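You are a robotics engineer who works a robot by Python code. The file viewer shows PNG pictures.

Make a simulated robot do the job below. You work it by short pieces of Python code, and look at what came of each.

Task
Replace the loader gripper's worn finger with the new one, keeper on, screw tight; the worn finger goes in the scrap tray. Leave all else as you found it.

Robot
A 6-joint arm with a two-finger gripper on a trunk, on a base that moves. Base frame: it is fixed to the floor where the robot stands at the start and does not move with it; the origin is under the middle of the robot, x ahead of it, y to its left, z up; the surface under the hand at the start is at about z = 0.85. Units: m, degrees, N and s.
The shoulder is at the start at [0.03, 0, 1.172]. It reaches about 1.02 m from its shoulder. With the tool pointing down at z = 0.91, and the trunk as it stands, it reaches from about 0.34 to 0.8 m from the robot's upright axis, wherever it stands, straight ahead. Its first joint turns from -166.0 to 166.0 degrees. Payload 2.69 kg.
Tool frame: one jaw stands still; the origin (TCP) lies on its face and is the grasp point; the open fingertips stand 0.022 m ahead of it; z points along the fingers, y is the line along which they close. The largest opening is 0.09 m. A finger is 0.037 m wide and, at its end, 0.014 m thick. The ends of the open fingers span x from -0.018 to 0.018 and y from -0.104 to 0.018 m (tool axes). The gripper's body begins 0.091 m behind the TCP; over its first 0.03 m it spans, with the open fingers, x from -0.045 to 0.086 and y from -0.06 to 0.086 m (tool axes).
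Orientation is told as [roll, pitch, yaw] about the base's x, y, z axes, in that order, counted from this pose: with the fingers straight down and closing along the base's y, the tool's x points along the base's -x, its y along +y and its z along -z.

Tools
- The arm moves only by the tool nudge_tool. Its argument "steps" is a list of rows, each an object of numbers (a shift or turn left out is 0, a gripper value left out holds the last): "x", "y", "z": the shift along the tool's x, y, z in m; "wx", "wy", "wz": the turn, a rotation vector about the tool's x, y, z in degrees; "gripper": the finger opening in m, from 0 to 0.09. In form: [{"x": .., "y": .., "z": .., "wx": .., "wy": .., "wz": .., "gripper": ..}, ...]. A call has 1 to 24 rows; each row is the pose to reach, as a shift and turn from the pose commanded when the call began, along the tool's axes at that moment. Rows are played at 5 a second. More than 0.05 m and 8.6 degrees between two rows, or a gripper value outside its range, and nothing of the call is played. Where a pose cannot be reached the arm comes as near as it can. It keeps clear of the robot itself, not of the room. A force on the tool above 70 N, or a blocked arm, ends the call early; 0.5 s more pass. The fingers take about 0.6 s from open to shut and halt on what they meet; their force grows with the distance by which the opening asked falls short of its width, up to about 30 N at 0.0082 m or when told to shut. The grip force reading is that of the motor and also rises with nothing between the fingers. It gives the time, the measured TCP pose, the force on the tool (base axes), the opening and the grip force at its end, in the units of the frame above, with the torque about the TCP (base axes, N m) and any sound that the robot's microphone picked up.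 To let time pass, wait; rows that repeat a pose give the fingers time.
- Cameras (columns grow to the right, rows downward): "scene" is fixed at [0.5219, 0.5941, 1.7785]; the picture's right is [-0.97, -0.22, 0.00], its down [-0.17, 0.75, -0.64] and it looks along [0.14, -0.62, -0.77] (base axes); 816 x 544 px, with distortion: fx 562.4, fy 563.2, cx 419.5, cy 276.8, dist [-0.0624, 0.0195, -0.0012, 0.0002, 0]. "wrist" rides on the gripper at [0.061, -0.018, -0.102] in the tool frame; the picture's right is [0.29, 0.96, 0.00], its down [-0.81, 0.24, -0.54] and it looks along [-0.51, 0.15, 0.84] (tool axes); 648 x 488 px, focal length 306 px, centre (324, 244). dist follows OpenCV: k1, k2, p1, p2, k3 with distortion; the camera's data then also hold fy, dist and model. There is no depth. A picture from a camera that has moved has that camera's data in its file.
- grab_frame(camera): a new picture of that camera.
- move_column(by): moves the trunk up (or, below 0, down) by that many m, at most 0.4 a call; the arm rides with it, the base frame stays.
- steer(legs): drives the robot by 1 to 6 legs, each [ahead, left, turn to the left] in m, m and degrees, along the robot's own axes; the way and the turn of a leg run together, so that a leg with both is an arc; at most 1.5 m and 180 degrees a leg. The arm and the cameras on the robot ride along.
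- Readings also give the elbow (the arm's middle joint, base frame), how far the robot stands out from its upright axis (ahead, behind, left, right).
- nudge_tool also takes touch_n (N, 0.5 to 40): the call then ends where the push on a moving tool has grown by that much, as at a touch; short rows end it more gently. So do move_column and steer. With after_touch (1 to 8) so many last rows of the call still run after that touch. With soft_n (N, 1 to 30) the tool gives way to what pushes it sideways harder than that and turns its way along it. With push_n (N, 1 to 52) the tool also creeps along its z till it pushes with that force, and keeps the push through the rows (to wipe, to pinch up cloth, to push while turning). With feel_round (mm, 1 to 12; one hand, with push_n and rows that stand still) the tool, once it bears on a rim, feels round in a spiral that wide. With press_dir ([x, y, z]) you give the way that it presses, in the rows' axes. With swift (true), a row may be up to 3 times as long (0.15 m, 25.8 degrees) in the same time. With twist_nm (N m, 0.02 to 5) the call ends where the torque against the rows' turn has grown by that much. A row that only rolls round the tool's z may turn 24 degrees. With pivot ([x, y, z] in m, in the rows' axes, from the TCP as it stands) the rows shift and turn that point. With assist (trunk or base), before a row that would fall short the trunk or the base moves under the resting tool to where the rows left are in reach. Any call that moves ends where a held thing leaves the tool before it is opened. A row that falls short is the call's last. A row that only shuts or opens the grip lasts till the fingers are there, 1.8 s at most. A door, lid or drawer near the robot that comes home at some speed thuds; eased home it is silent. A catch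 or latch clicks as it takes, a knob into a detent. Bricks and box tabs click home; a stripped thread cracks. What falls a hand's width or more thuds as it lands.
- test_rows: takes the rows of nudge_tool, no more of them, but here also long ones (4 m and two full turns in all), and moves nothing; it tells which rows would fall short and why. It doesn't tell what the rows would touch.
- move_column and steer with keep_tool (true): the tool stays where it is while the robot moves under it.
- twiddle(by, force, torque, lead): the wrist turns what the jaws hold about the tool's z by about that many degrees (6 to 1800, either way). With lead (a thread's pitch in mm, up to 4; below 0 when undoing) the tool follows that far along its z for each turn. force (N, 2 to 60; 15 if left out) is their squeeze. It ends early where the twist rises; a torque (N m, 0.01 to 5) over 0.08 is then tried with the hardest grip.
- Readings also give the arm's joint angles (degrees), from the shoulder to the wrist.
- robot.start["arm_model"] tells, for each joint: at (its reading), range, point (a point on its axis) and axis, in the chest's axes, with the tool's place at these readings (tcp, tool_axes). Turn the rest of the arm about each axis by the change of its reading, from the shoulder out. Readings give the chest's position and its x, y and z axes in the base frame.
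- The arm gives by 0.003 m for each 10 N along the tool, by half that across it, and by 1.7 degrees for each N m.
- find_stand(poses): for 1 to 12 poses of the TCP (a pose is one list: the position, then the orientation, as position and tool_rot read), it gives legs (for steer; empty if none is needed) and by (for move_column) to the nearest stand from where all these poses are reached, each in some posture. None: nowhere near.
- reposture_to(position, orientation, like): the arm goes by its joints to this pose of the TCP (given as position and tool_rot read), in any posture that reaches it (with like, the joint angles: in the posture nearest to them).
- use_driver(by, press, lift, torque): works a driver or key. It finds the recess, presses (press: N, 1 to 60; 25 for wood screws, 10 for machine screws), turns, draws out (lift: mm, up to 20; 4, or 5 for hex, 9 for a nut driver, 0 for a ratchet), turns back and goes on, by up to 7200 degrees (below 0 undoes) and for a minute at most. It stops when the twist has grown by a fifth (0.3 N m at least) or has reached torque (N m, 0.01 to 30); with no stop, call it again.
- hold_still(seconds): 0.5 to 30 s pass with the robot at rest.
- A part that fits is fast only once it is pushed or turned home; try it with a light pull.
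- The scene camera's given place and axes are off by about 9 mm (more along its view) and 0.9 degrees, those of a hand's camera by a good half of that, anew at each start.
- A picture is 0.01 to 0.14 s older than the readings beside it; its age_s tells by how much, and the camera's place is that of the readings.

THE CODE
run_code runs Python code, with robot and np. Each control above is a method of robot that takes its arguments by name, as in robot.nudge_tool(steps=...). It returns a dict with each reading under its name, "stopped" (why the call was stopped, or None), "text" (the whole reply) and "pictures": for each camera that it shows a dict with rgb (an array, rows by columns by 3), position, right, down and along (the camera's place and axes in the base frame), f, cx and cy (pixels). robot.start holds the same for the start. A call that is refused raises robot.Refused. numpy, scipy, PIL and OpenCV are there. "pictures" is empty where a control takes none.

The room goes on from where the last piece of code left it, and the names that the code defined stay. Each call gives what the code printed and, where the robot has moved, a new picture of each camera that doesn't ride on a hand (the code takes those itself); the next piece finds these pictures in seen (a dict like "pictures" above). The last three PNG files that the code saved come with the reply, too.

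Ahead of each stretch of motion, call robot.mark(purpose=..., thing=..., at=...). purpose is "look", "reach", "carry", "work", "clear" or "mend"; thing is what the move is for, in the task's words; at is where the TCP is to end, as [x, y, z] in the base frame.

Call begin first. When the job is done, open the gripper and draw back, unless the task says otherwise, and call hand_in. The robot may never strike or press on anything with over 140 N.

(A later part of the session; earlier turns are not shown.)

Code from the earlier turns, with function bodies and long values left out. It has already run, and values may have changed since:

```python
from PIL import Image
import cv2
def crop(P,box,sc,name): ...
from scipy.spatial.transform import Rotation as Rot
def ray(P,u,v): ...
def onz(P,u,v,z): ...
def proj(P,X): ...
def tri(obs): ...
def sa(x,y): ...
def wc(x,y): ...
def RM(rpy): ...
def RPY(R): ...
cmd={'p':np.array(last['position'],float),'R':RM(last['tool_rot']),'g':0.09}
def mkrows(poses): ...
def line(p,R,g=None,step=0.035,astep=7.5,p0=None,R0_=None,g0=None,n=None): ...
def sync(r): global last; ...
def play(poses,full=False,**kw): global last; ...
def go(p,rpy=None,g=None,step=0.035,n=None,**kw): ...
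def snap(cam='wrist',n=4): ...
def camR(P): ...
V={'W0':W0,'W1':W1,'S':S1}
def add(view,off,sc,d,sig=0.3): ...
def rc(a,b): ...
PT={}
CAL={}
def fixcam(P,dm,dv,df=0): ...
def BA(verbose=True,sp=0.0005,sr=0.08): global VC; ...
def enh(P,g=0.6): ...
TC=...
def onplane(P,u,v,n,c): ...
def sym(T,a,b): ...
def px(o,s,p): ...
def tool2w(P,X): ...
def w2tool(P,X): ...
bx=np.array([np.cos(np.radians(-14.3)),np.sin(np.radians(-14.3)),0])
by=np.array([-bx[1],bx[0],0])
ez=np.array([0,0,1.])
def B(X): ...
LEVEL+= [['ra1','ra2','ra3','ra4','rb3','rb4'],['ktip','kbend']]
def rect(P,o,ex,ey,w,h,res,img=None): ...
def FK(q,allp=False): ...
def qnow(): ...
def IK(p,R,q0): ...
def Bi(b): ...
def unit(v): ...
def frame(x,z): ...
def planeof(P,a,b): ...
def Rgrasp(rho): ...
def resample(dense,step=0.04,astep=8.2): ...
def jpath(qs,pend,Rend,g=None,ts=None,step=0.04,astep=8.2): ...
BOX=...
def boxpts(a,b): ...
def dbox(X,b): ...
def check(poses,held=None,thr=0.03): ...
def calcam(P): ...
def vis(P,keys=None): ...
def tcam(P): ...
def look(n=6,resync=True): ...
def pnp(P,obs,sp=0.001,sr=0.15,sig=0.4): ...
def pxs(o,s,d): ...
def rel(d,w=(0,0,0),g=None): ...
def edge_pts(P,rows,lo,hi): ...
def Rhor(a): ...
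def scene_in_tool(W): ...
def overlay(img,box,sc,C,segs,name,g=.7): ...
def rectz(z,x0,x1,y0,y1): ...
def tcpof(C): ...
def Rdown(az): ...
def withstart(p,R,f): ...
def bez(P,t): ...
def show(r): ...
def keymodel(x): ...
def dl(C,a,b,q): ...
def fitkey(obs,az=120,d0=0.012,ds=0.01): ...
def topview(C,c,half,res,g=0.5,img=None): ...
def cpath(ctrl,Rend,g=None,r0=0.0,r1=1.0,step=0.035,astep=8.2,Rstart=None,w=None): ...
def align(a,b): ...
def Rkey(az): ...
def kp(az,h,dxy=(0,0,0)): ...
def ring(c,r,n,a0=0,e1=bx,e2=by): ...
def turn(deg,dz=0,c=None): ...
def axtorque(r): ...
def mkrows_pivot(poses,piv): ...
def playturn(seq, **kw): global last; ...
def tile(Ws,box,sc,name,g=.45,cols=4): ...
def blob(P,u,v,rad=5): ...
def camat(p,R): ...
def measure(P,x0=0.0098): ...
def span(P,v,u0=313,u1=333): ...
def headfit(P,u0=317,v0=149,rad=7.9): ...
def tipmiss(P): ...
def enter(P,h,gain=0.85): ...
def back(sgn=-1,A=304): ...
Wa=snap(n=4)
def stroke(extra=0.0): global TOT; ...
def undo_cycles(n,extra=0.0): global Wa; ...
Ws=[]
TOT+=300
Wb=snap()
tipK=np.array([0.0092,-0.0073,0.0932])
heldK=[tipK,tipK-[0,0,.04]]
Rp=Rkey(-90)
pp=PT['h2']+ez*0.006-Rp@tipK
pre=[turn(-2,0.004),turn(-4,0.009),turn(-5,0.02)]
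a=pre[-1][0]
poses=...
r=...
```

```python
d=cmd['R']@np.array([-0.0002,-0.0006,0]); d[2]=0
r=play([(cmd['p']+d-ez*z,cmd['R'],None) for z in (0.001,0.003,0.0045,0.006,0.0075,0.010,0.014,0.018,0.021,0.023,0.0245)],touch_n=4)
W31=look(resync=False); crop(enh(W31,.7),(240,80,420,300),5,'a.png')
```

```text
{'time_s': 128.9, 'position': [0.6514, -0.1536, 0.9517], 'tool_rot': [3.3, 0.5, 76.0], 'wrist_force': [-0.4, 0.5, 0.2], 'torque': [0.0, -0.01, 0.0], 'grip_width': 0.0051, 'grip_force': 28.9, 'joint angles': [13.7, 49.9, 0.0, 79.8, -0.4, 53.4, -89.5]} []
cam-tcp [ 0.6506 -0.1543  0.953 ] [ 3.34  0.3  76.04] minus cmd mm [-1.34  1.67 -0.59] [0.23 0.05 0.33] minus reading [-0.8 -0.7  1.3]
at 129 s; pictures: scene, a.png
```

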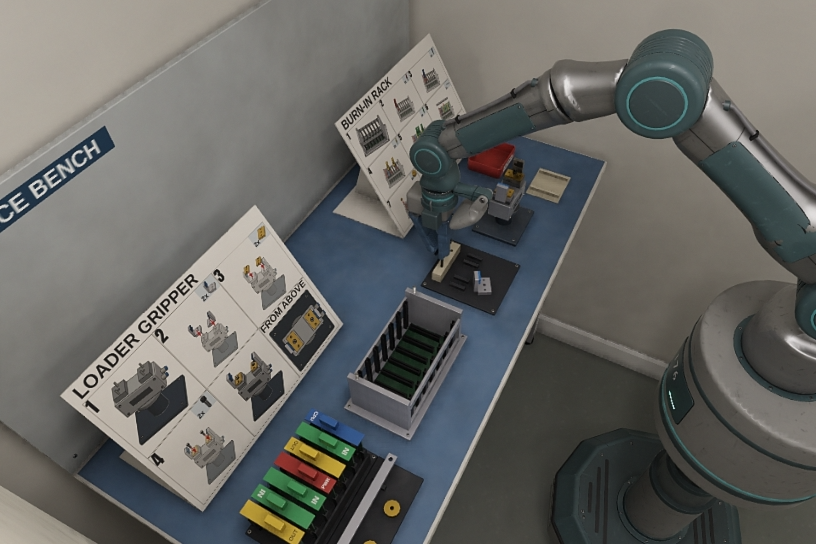

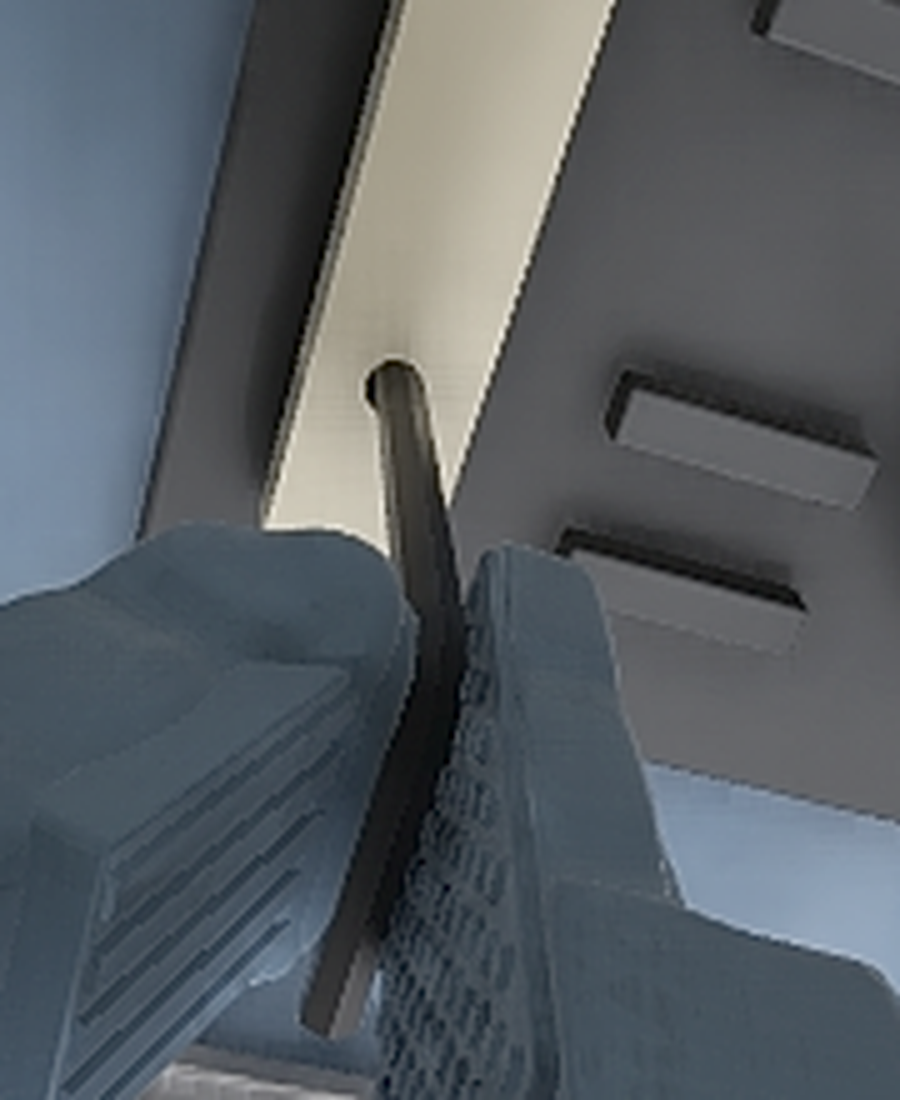

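```python
robot.mark(purpose='clear',thing="hex key",at=(cmd['p']+ez*0.04).tolist())
r=play([rel((0,0,0),g=0.03),rel((0,0.005,0),g=0.03),rel((0,0.009,-0.008),g=0.03)])
W32=look(resync=False); crop(enh(W32,.7),(200,40,460,330),4,'a.png')
def Rroll(az,rho): return Rdown(az)@Rot.from_rotvec([-np.radians(rho),0,0]).as_matrix()
KC=(PT['wkN']+PT['wkF'])/2; ud=unit(PT['wkF']-PT['wkN']); azL=np.degrees(np.arctan2(ud@by,ud@bx)); print(B(KC),azL)
Rkp=Rroll(90+azL,17); print(B(Rkp[:,1]),B(Rkp[:,2]))
edge=KC+ud*0.019          # top edge at the fixed jaw
pkp=edge-Rkp@np.array([0,0,-0.0025])
BOX['key']=([0.662,-0.005,0.87],[0.682,0.04,0.953])
hov=pkp+ez*0.045+ud*0.004
a=cmd['p']+ez*0.03
poses=[(a,cmd['R'],0.03)]+cpath([a,a+ez*0.1,hov+ez*0.04+by*0.05,hov],Rkp,0.048,w=None,astep=8.4)
check(poses,None,0.02)
```

```text
{'time_s': 130.4, 'position': [0.6423, -0.1515, 0.9618], 'tool_rot': [3.4, 0.3, 76.0], 'wrist_force': [0.0, 0.6, 0.6], 'torque': [0.02, -0.01, -0.01], 'grip_width': 0.0298, 'grip_force': 0.1, 'joint angles': [13.7, 48.2, 0.0, 81.9, -0.4, 53.1, -89.5]} []
cam-tcp [ 0.6421 -0.1516  0.9623] [ 3.43  0.37 76.09] minus cmd mm [-1.53  2.19  0.17] [0.18 0.16 0.38] minus reading [-0.2 -0.1  0.5]
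[ 0.6114 -0.2402  0.9736] -0.26953900997315483
[ 0.9563 -0.0045  0.2924] [ 0.2924 -0.0014 -0.9563]
23 rows; end q [  39.   38.   93.   13.   33. -304.] {('fix', 'key'): (0.019, 0), ('fix', 'loader'): (0.0, 21)}
at 130 s; pictures: scene, a.png
```

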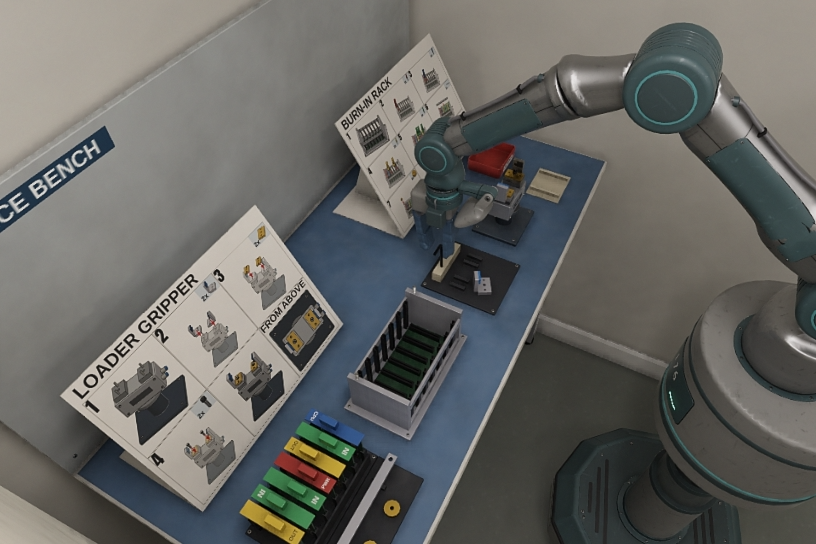

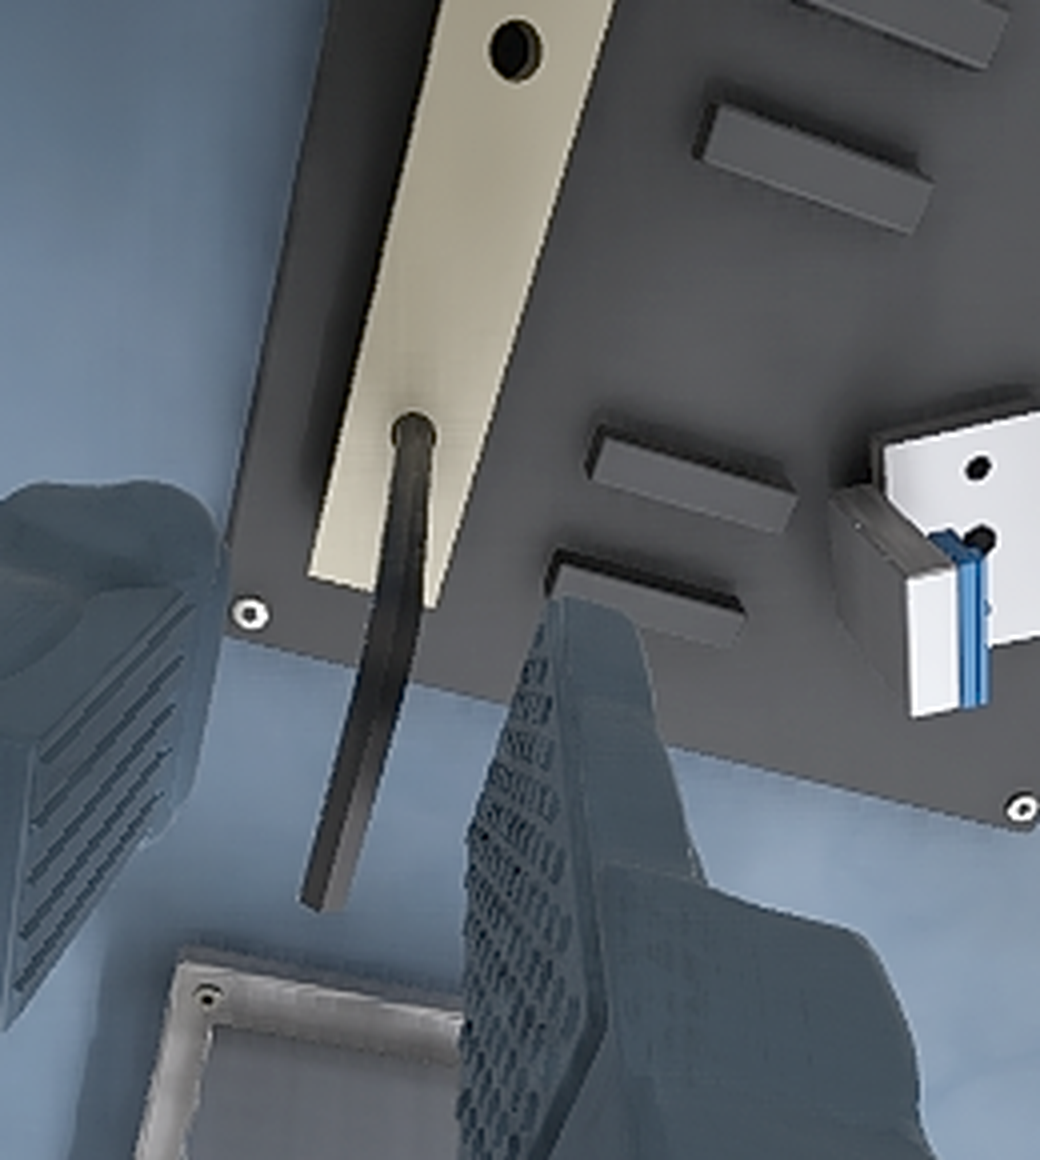

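```python
def apath(ctrl,az0,az1,rho0,rho1,g=None,r0=0.0,r1=1.0,step=0.035,astep=8.3):
    dense=[]
    for t in np.linspace(0,1,600):
        s=np.clip((t-r0)/(r1-r0),0,1); dense.append((bez(ctrl,t),Rroll(az0+(az1-az0)*s,rho0+(rho1-rho0)*s)))
    return [(p,R,g) for p,R in resample(dense,step,astep)]
o=(200,40);s=4
p32,R32,C32=pnp(W32,pxs(o,s,dict(h1=(516,50),blk2=(309,574),blk3=(436,607),kFL=(250,613),kNL=(1023,809),nR=(978,468))))
cmd['p']=p32.copy()
Rkp=Rroll(90+azL,11); pkp=edge-Rkp@np.array([0,0,0.0183])
hov=pkp+ez*0.022+ud*0.004
a=cmd['p']+ez*0.025
poses=[(a,cmd['R'],0.03)]+apath([a,a+ez*0.11,hov+ez*0.075+by*0.02,hov],-90,-270+azL,3.3,11,0.048)
check(poses,None,0.02); print([B(p).round(3).tolist() for p,R,g in poses])
robot.mark(purpose='reach',thing="keeper",at=pkp.tolist())
if robot.test_rows(steps=mkrows(poses))['text'].startswith('every') and all(p[2]>1.04 for p,R,g in poses if -0.2<p@by<-0.1):
    r=play(poses)
    W33=look(8,resync=False); crop(enh(W33,.7),(150,60,400,320),4.5,'a.png'); crop(enh(W33,.8),(0,0,648,488),2,'b.png')
```

```text
pnp shift mm [ 0.18 -0.14 -0.27] [-0.04 -0.04  0.04] res px [-0.   0.   0.1  0.  -0.2 -0.2 -0.   0.2 -0.1 -0.2  0.2  0. ] 
 tcp [ 0.6423 -0.1519  0.962 ] [ 3.38  0.4  76.14]
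23 rows; end q [38. 40. 89.  7. 41. 61.] {('fix', 'key'): (0.014, 0), ('fix', 'loader'): (0.0, 22)}
[[0.66, 0.012, 0.987], [0.66, 0.01, 1.001], [0.659, 0.006, 1.014], [0.658, -0.0, 1.026], [0.657, -0.009, 1.036], [0.656, -0.019, 1.044], [0.655, -0.031, 1.052], [0.653, -0.045, 1.058], [0.651, -0.059, 1.063], [0.649, -0.074, 1.066], [0.647, -0.09, 1.068], [0.645, -0.107, 1.07], [0.643, -0.124, 1.07], [0.641, -0.14, 1.069], [0.64, -0.156, 1.067], [0.638, -0.171, 1.063], [0.636, -0.186, 1.059], [0.635, -0.199, 1.054], [0.633, -0.211, 1.048], [0.632, -0.221, 1.041], [0.632, -0.23, 1.032], [0.631, -0.236, 1.023], [0.631, -0.24, 1.014]]
at 130 s; pictures: scene
```

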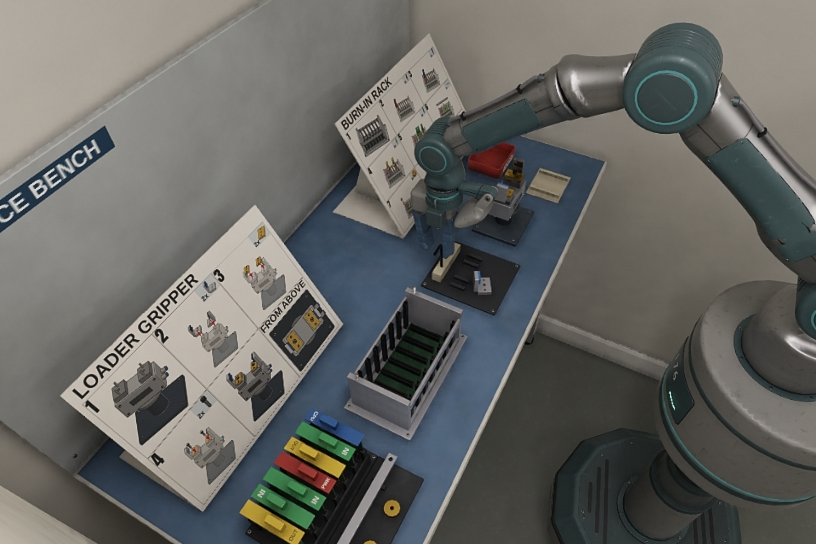

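```python
print(robot.test_rows(steps=mkrows(poses))['text'])
def mkrows(poses):
    rows=[];prev=np.zeros(3)
    for p,R,g in poses:
        d=cmd['R'].T@(np.array(p)-cmd['p']); w=Rot.from_matrix(cmd['R'].T@R).as_rotvec(degrees=True); n=np.linalg.norm(w)
        if n>1:
            w2=w*(1-360/n)
            if np.linalg.norm(w2-prev)<np.linalg.norm(w-prev): w=w2
        prev=w
        row=dict(x=d[0],y=d[1],z=d[2],wx=w[0],wy=w[1],wz=w[2])
        if g is not None: row['gripper']=g
        rows.append({k:float(v) for k,v in row.items()})
    return rows
t=robot.test_rows(steps=mkrows(poses))['text']; print(t)
if t.startswith('every'):
    r=play(poses)
    W33=look(8,resync=False); crop(enh(W33,.7),(150,60,400,320),4.5,'a.png'); crop(enh(W33,.8),(0,0,648,488),2,'b.png')
```

```text
would fall short: row 23 (row 23: joint 6 at its end (1 is at the shoulder); short by 0.003 m and 112.0 degrees; another posture of the arm reaches the last pose; with assist the robot looks for a place from which the rows are in reach)
every row is in reach
{'time_s': 135.6, 'position': [0.5536, -0.3885, 1.0129], 'tool_rot': [10.9, 0.1, -104.6], 'wrist_force': [0.4, 0.2, 0.2], 'torque': [-0.01, 0.01, -0.02], 'grip_width': 0.0481, 'grip_force': 0.2, 'joint angles': [38.3, 40.1, 0.0, 89.4, 7.0, 40.5, 61.3]} []
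cam-tcp [ 0.5528 -0.3897  1.013 ] [  10.9     0.01 -104.46] minus cmd mm [ 0.84 -1.07 -0.58] [0.03 0.09 0.11] minus reading [-0.8 -1.2  0.1]
at 136 s; pictures: scene, a.png, b.png
```

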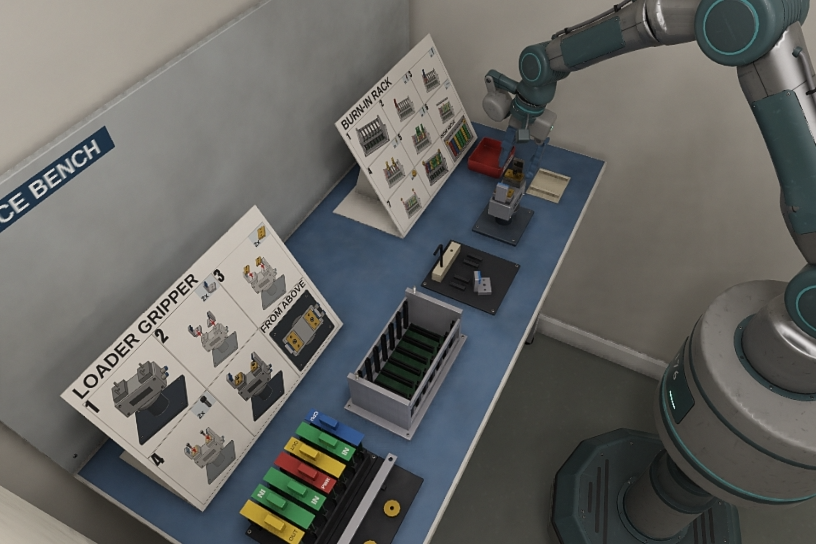

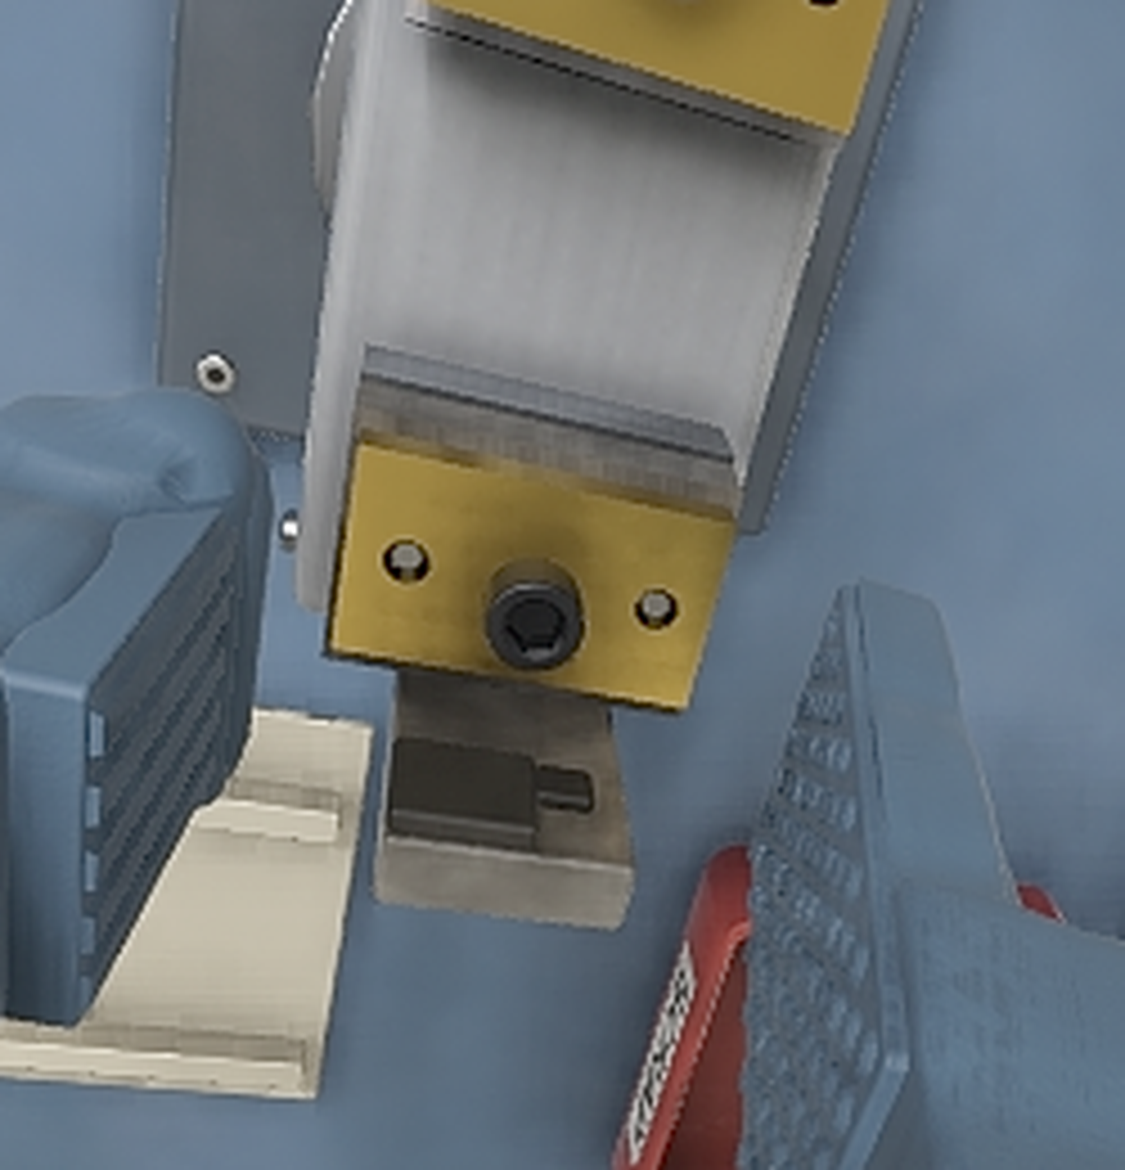

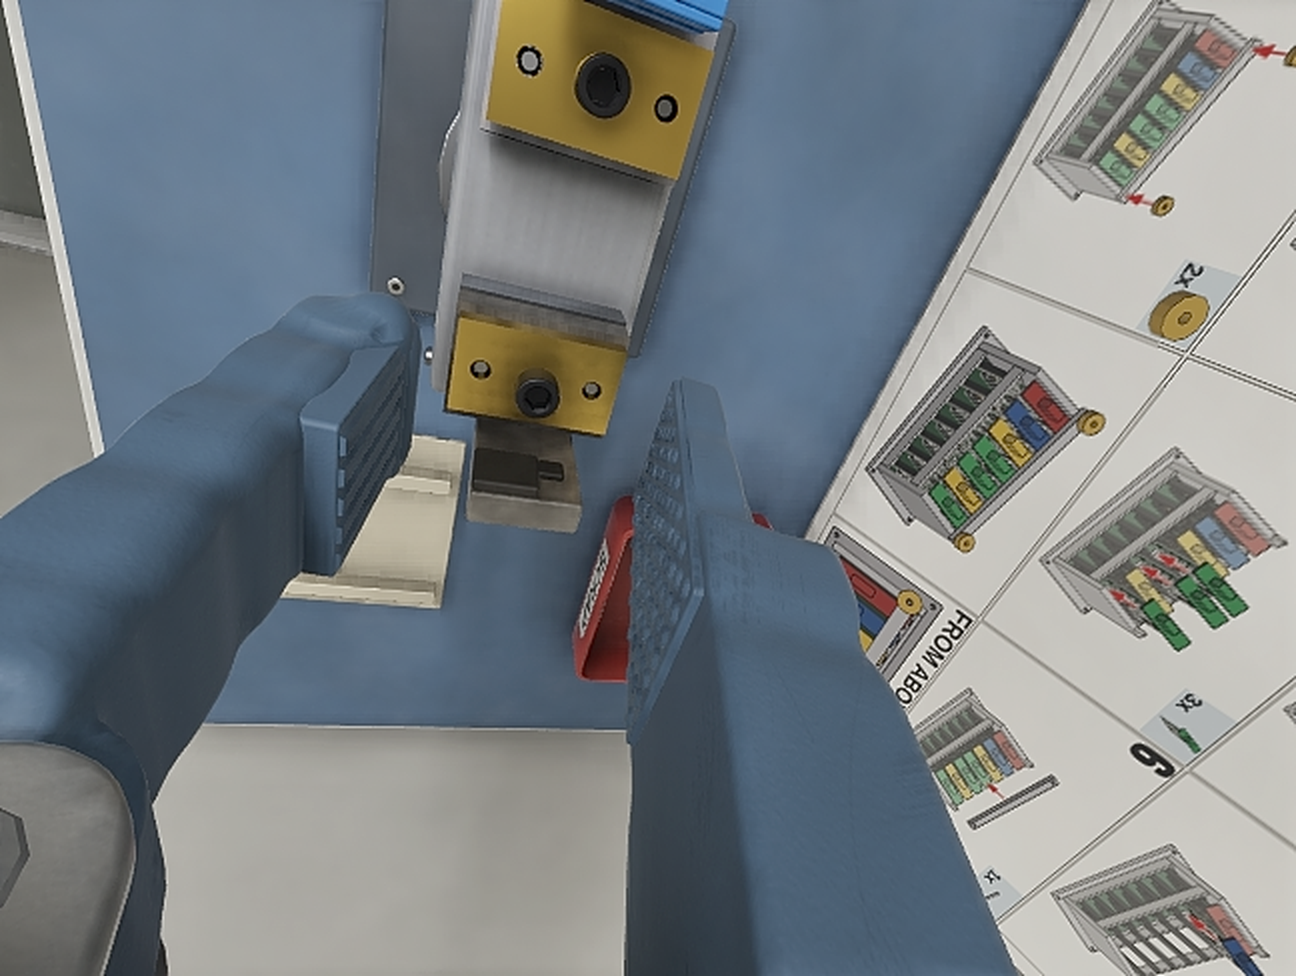

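```python
V['W33']=W33; o=(150,60);s=4.5
add('W33',o,s,dict(bNR=(215,374),rest2=(375,728),rest3=(318,1099),gkc1=(426,7)))
add('W33',(0,0),2,dict(gkN=(529.5,61),gkF=(666,108)),0.4)
add('W21',(0,0),2,dict(gkF=(790.5,384)),0.4); add('W2',(440,0),5.5,dict(gkF=(420,944)))
add('W33',o,s,dict(wkN=(406,560),wkF=(656,609)),1.0); LEVEL[4].append('gkF')
BA(['wkN','wkF','gkN','gkF'],sp=0.0008,sr=0.1)
T=fixcam(TC,CAL['w'],np.zeros(6),CAL['df']); print(T['position'])
crop(enh(W33,.6),(212,125,322,230),11,'a.png')
```

```text
cost 70.26195107494867 n 303 wrist [-0.3677 -0.4095  2.7846] [ 0.6731 -0.0854  0.097 ] sd [0.4312 0.5107 0.7751] df -0.11173253629352028
scene [ 0.0389  6.048  -6.3888] [-0.0564 -0.0443  0.0696]
W0 [ 0.33 -0.08  0.53] [-0.03  0.02  0.08]
W1 [ 0.1   0.32 -0.4 ] [ 0.   -0.01 -0.04]
W2 [-0.03 -0.58  0.32] [ 0.04 -0.02 -0.02]
W3 [-0.56 -0.01  0.77] [-0.01  0.02 -0.  ]
W4 [ 0.84  0.14 -0.78] [ 0.04 -0.09  0.11]
W14 [0.35 0.1  0.27] [ 0.04 -0.01  0.  ]
W18 [-1.01  0.05 -0.18] [0.01 0.   0.03]
W19 [-0.05 -0.71 -0.56] [-0.07  0.   -0.06]
W21 [-0.09  0.57 -0.04] [-0.01 -0.01  0.03]
W33 [-0.03 -0.04  0.05] [ 0.02 -0.01 -0.08]
  res W1 blk3 [ 0.3152 -0.7306]
  res W1 gkc1 [-0.71    0.3937]
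  res W1 wkc1 [ 0.0206 -0.7813]
  res W1 wkc4 [ 0.0513 -1.7121]
wkN [ 0.5205 -0.3804  0.9736] [0.4 0.4 0.8]
wkF [ 0.5457 -0.3869  0.9736] [0.4 0.4 0.8]
gkN [ 0.5353 -0.3225  0.9737] [0.4 0.4 0.8]
gkF [ 0.5605 -0.3287  0.9736] [0.4 0.4 0.8]
[ 0.0598 -0.0184 -0.0999]
at 136 s; pictures: a.png
```

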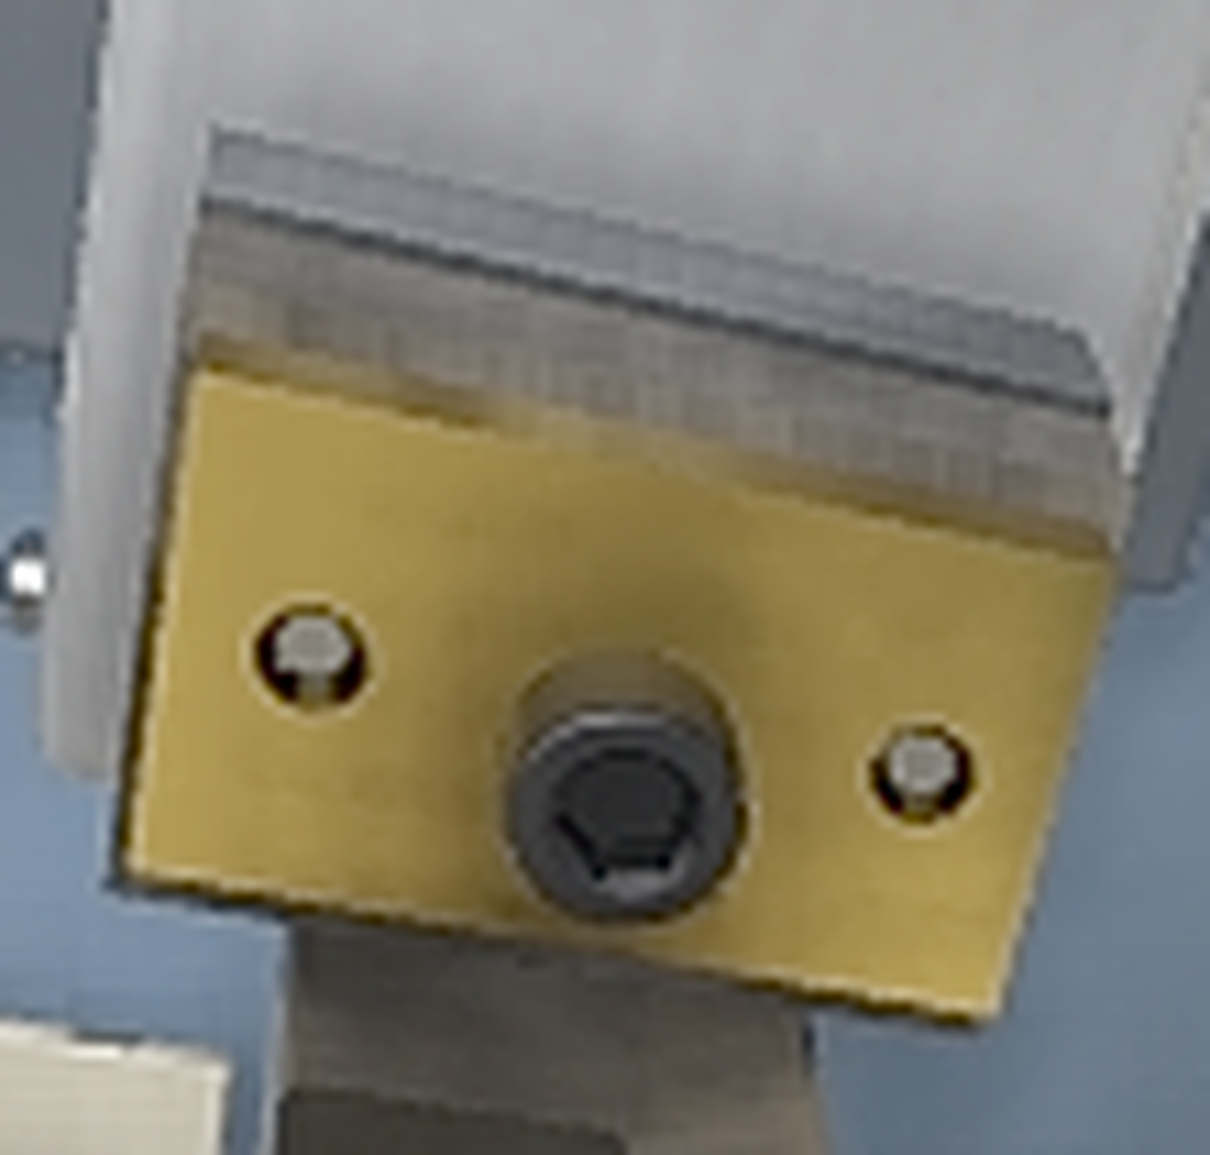

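```python
C=VC['W33']; o=(212,125);s=11; zt=0.9736
K=[onz(C,*px(o,s,q),zt) for q in [(197,366),(1118,560),(997,1014),(127,872)]]
print([B(k) for k in K],np.linalg.norm(K[0]-K[1]),np.linalg.norm(K[2]-K[3]),np.linalg.norm(K[1]-K[2]))
print('holes',[B(onz(C,*px(o,s,q),zt)) for q in [(311,657),(922,774),(255,652),(368,662)]])
yk=(K[0]@by+K[1]@by)/2
print('keeper bottom',[B(onplane(C,*px(o,s,q),by,yk)) for q in [(203,335),(1108,528),(400,374),(900,486)]])
for y in (-0.2272,-0.2262): print('foot top/bottom/carriage',y,[B(onplane(C,*px(o,s,q),by,y)) for q in [(190,280),(1130,482),(200,213),(1110,420),(203,198),(1110,403),(213,127),(1085,335)]])
print('dowel tops',[B(onplane(C,*px(o,s,q),by,-0.2402)) for q in [(311,645),(919,761)]])
print('head',B(onplane(C,*px(o,s,(626,822)),by,-0.2402)))
p33,R33=tcpof(C); print(p33-cmd['p'],Rot.from_matrix(rc(R33,0)@cmd['R'].T).as_rotvec(degrees=True))
```

```text
[array([ 0.5924, -0.2289,  0.9736]), array([ 0.63  , -0.2288,  0.9736]), array([ 0.6304, -0.2511,  0.9736]), array([ 0.5922, -0.2513,  0.9736])] 0.03768367399249086 0.038185004002510466 0.022314781135042275
holes [array([ 0.5982, -0.2401,  0.9736]), array([ 0.6242, -0.2401,  0.9736]), array([ 0.596 , -0.2403,  0.9736]), array([ 0.6005, -0.2398,  0.9736])]
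keeper bottom [array([ 0.5923, -0.2289,  0.9701]), array([ 0.6302, -0.2289,  0.9698]), array([ 0.6001, -0.2289,  0.9696]), array([ 0.6209, -0.2289,  0.9701])]
foot top/bottom/carriage -0.2272 [array([ 0.5916, -0.2272,  0.9688]), array([ 0.631 , -0.2272,  0.9681]), array([ 0.5914, -0.2272,  0.96  ]), array([ 0.6314, -0.2272,  0.9601]), array([ 0.5914, -0.2272,  0.9579]), array([ 0.6318, -0.2272,  0.9576]), array([ 0.5912, -0.2272,  0.9473]), array([ 0.6321, -0.2272,  0.9479])]
foot top/bottom/carriage -0.2262 [array([ 0.5916, -0.2262,  0.9718]), array([ 0.6302, -0.2262,  0.9711]), array([ 0.5915, -0.2262,  0.9632]), array([ 0.6306, -0.2262,  0.9633]), array([ 0.5915, -0.2262,  0.9612]), array([ 0.631 , -0.2262,  0.9609]), array([ 0.5912, -0.2262,  0.9508]), array([ 0.6313, -0.2262,  0.9514])]
dowel tops [array([ 0.5982, -0.2402,  0.9721]), array([ 0.6242, -0.2402,  0.9721])]
head [ 0.6109 -0.2402  0.9835]
[ 0.0007 -0.0011 -0.0006] [0.0485 0.0819 0.0282]
at 136 s; pictures: none, as the robot has not moved
```

```python
cmd['p']=p33.copy()
KC=np.mean(K,0); edge=KC+ud*0.019; pkp=edge-Rkp@np.array([0,0,0.0188])
t_=pkp+ud*0.003
r=play([(t_+ez*z,Rkp,0.046) for z in (0.014,0.007,0.002,0,0)])
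W34=look(8,resync=False); crop(enh(W34,.6),(200,130,360,280),7.5,'a.png'); crop(enh(W34,.6),(220,0,400,130),6,'b.png')
```

```text
{'time_s': 137.0, 'position': [0.5516, -0.3865, 0.9908], 'tool_rot': [10.9, 0.1, -104.6], 'wrist_force': [-0.2, 0.4, -1.4], 'torque': [0.01, -0.02, -0.03], 'grip_width': 0.0446, 'grip_force': 0.0, 'joint angles': [38.2, 41.6, 0.0, 90.3, 7.3, 38.1, 60.9]} []
cam-tcp [ 0.554  -0.3883  0.9913] [  10.86    0.13 -104.44] minus cmd mm [ 3.2  -0.07 -0.8 ] [0.16 0.1  0.13] minus reading [ 2.4 -1.8  0.5]
at 137 s; pictures: scene, a.png, b.png
```

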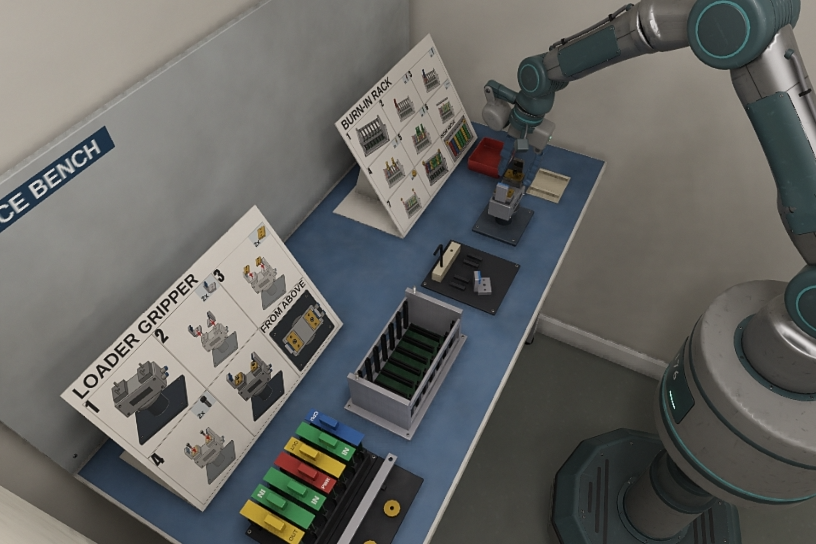

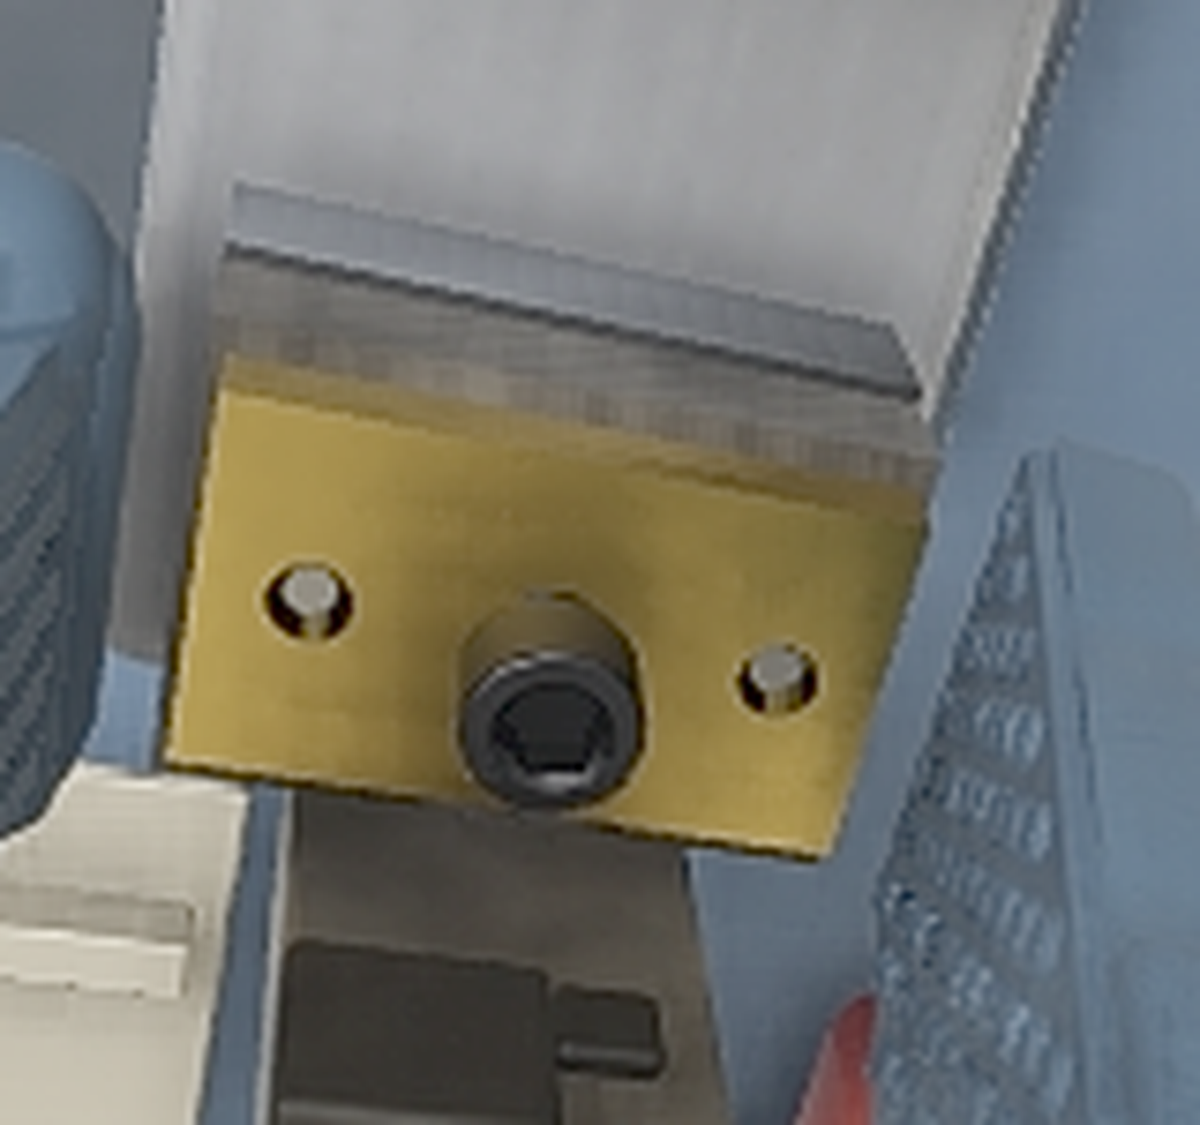

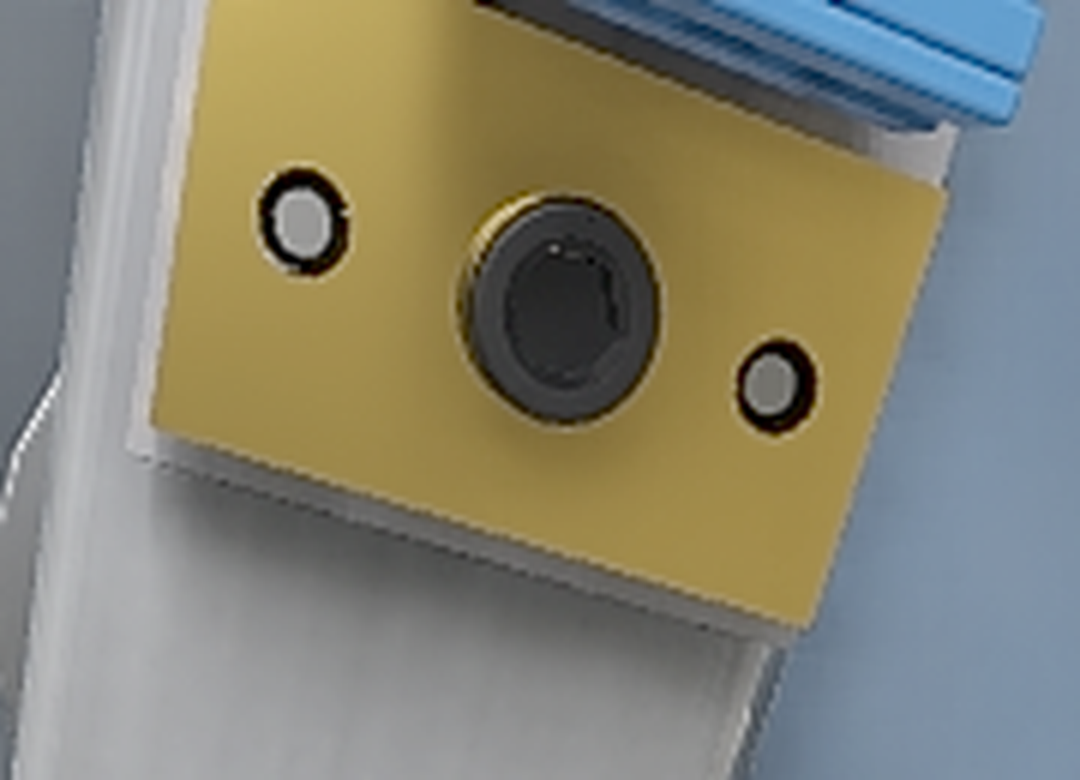

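```python
for i,k in enumerate(K): PT['K%d'%i]=k
PT['KN']=onz(C,*px((212,125),11,(311,657)),zt); PT['KF']=onz(C,*px((212,125),11,(922,774)),zt)
ob=pxs((200,130),7.5,dict(K0=(219,388),K1=(930,525),K2=(828,855),K3=(168,758),KN=(310,602),KF=(778,681))); ob.update(pxs((220,0),6,dict(gkN=(303,221),gkF=(776,387),gkc1=(152,427))))
p34,R34,C34=pnp(W34,ob); print(R34.T@(edge-p34),B(p34-cmd['p']))
dz=pkp[2]-p34[2]; cmd['p']=p34.copy()
r=play([(pkp+ud*0.001,Rkp,0.044),(pkp,Rkp,0.044),(pkp-ud*0.0002,Rkp,0.040),(pkp-ud*0.0002,Rkp,0.033)])
W35=look(8,resync=False); crop(enh(W35,.6),(200,130,360,280),7.5,'a.png')
```

```text
pnp shift mm [-1.88 -0.01 -0.06] [ 0.01  0.14 -0.02] res px [-0.1 -0.2 -0.1 -0.4  0.3 -0.1 -0.5  0.4 -0.5 -0.1 -0.3 -0.  -0.3 -0.
  0.2 -0.9  0.9  1.2] 
 tcp [ 0.5519 -0.3883  0.9911] [  10.72    0.1  -104.46]
[-0.0002 -0.0037  0.0171] [ 0.001   0.0002 -0.0009]
{'time_s': 138.6, 'position': [0.5467, -0.3864, 0.9951], 'tool_rot': [10.5, 0.2, -104.5], 'wrist_force': [-1.5, 2.4, 9.2], 'torque': [0.14, 0.37, -0.05], 'grip_width': 0.0323, 'grip_force': 0.1, 'joint angles': [38.5, 41.1, 0.0, 90.5, 7.1, 39.0, 61.0]} []
cam-tcp [ 0.547  -0.387   0.9965] [  10.39    0.02 -104.59] minus cmd mm [-0.7   0.39  4.41] [ 0.17  0.58 -0.02] minus reading [ 0.3 -0.6  1.4]
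at 139 s; pictures: scene, a.png
```

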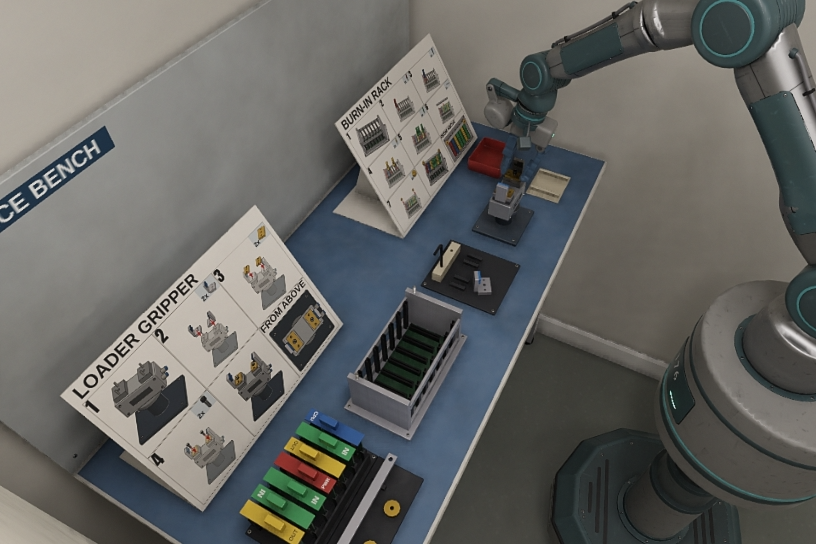

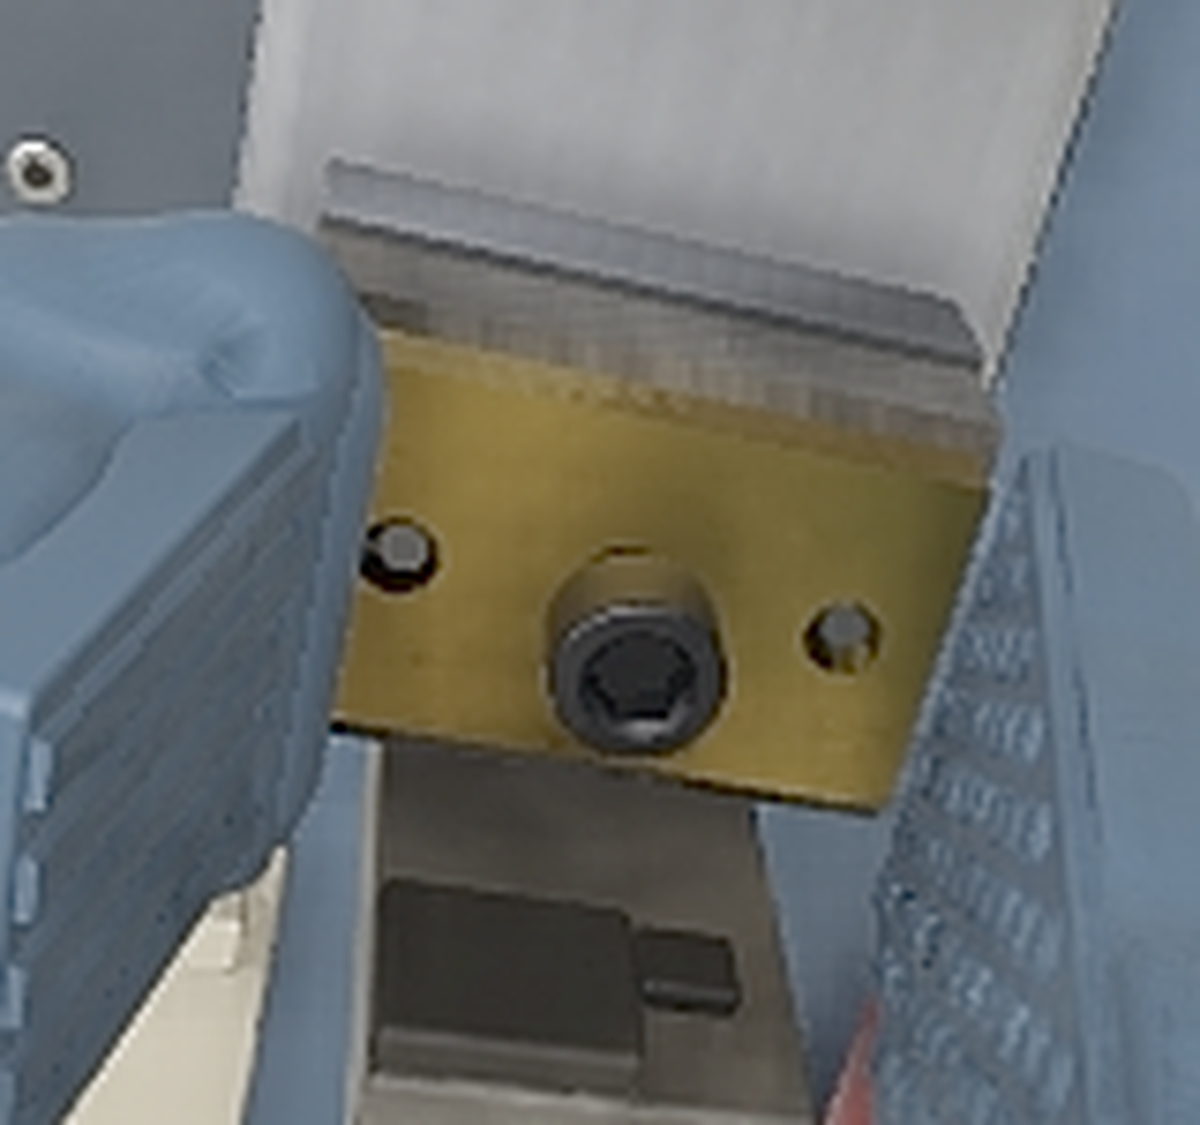

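```python
ob=pxs((200,130),7.5,dict(K1=(992,492),K2=(886,810),KN=(399,555),KF=(842,638),bNR=(37,173)))
p35,R35,C35=pnp(W35,ob); print(R35.T@(edge-p35),R35.T@(KC-ud*0.019-p35),B(p35-cmd['p']))
for q in [(328,745),(312,790),(295,825),(255,885),(215,897)]: print([onplane(T,*px((200,130),7.5,q),[1,0,0],x)[1:].round(4) for x in (-0.0135,-0.0155,-0.0175)])
S35=snap('scene',12)
im=rect(VC['S'],p35+R35@np.array([.016,.025,-.03]),-R35[:,1],R35[:,2],900,700,0.0001,enh(S35,.6))
for i in range(0,701,100): cv2.line(im,(0,i),(900,i),(255,255,0) if i==300 else (200,200,200),1)
for i in range(50,901,100): cv2.line(im,(i,0),(i,700),(255,255,0) if i==250 else (200,200,200),1)
Image.fromarray(im).save('a.png')
```

```text
pnp shift mm [ 0.17 -0.47  0.54] [ 0.01 -0.    0.15] res px [-0.3 -0.6  0.5 -0.2 -0.1  0.7 -0.1  0.2  0.1 -0.1] 
 tcp [ 0.5474 -0.3874  0.997 ] [  10.4     0.03 -104.44]
[ 0.0001 -0.0002  0.0238] [ 0.0002 -0.0376  0.0169] [-0.0003 -0.0001  0.0049]
[array([-0.0337,  0.0191]), array([-0.0342,  0.0223]), array([-0.0346,  0.0256])]
[array([-0.0335,  0.0139]), array([-0.0339,  0.017 ]), array([-0.0343,  0.0201])]
[array([-0.0336,  0.01  ]), array([-0.034,  0.013]), array([-0.0344,  0.016 ])]
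[array([-0.0342,  0.0035]), array([-0.0346,  0.0063]), array([-0.035 ,  0.0091])]
[array([-0.0358,  0.0016]), array([-0.0363,  0.0043]), array([-0.0367,  0.0071])]
at 139 s; pictures: a.png
```

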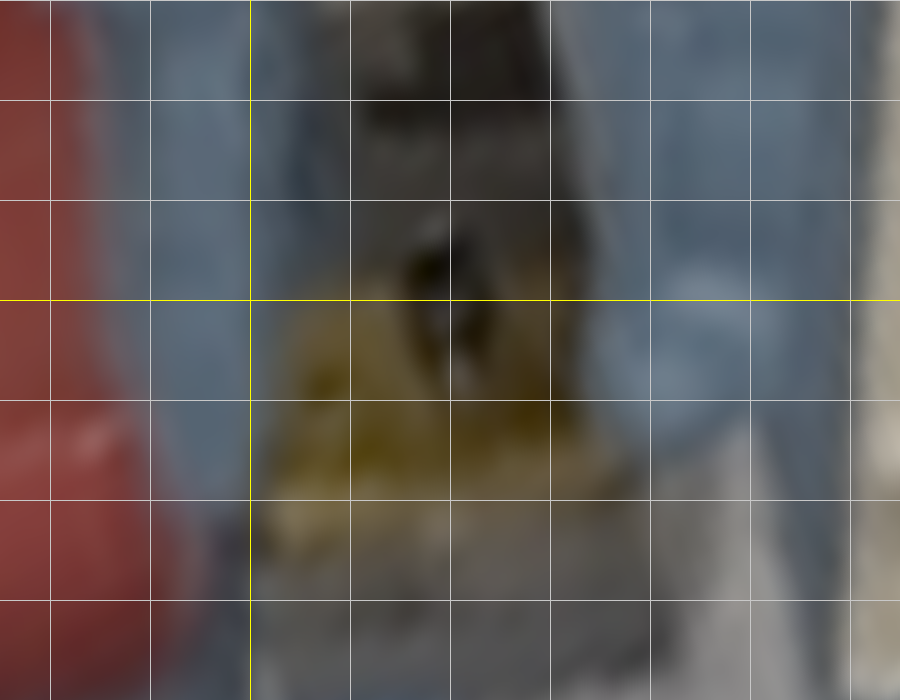

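```python
Rkp=Rroll(90+azL,10.2); pkp=edge-Rkp@np.array([0,0,0.0164])
robot.mark(purpose='mend',thing="keeper",at=pkp.tolist())
r=play([(cmd['p']+ez*0.004+ud*0.0015,cmd['R'],0.044),(cmd['p']+ez*0.003+ud*0.002,Rkp,0.044),(pkp+ud*0.002,Rkp,0.044),(pkp+ud*0.0012,Rkp,0.044),(pkp+ud*0.0005,Rkp,0.044)])
W36=look(8,resync=False); crop(enh(W36,.6),(200,130,360,280),7.5,'a.png'); crop(enh(W36,.6),(220,0,400,130),6,'b.png')
```

```text
{'time_s': 139.6, 'position': [0.5493, -0.3875, 0.9894], 'tool_rot': [10.1, 0.4, -104.8], 'wrist_force': [-0.2, 0.1, -0.1], 'torque': [-0.03, -0.01, 0.02], 'grip_width': 0.0437, 'grip_force': 0.1, 'joint angles': [38.3, 41.9, 0.0, 90.1, 6.8, 38.9, 61.5]} []
cam-tcp [ 0.5484 -0.3861  0.9897] [   9.97    0.32 -104.55] minus cmd mm [-0.64  1.63 -0.05] [0.36 0.14 0.02] minus reading [-0.9  1.4  0.3]
at 140 s; pictures: scene, a.png, b.png
```

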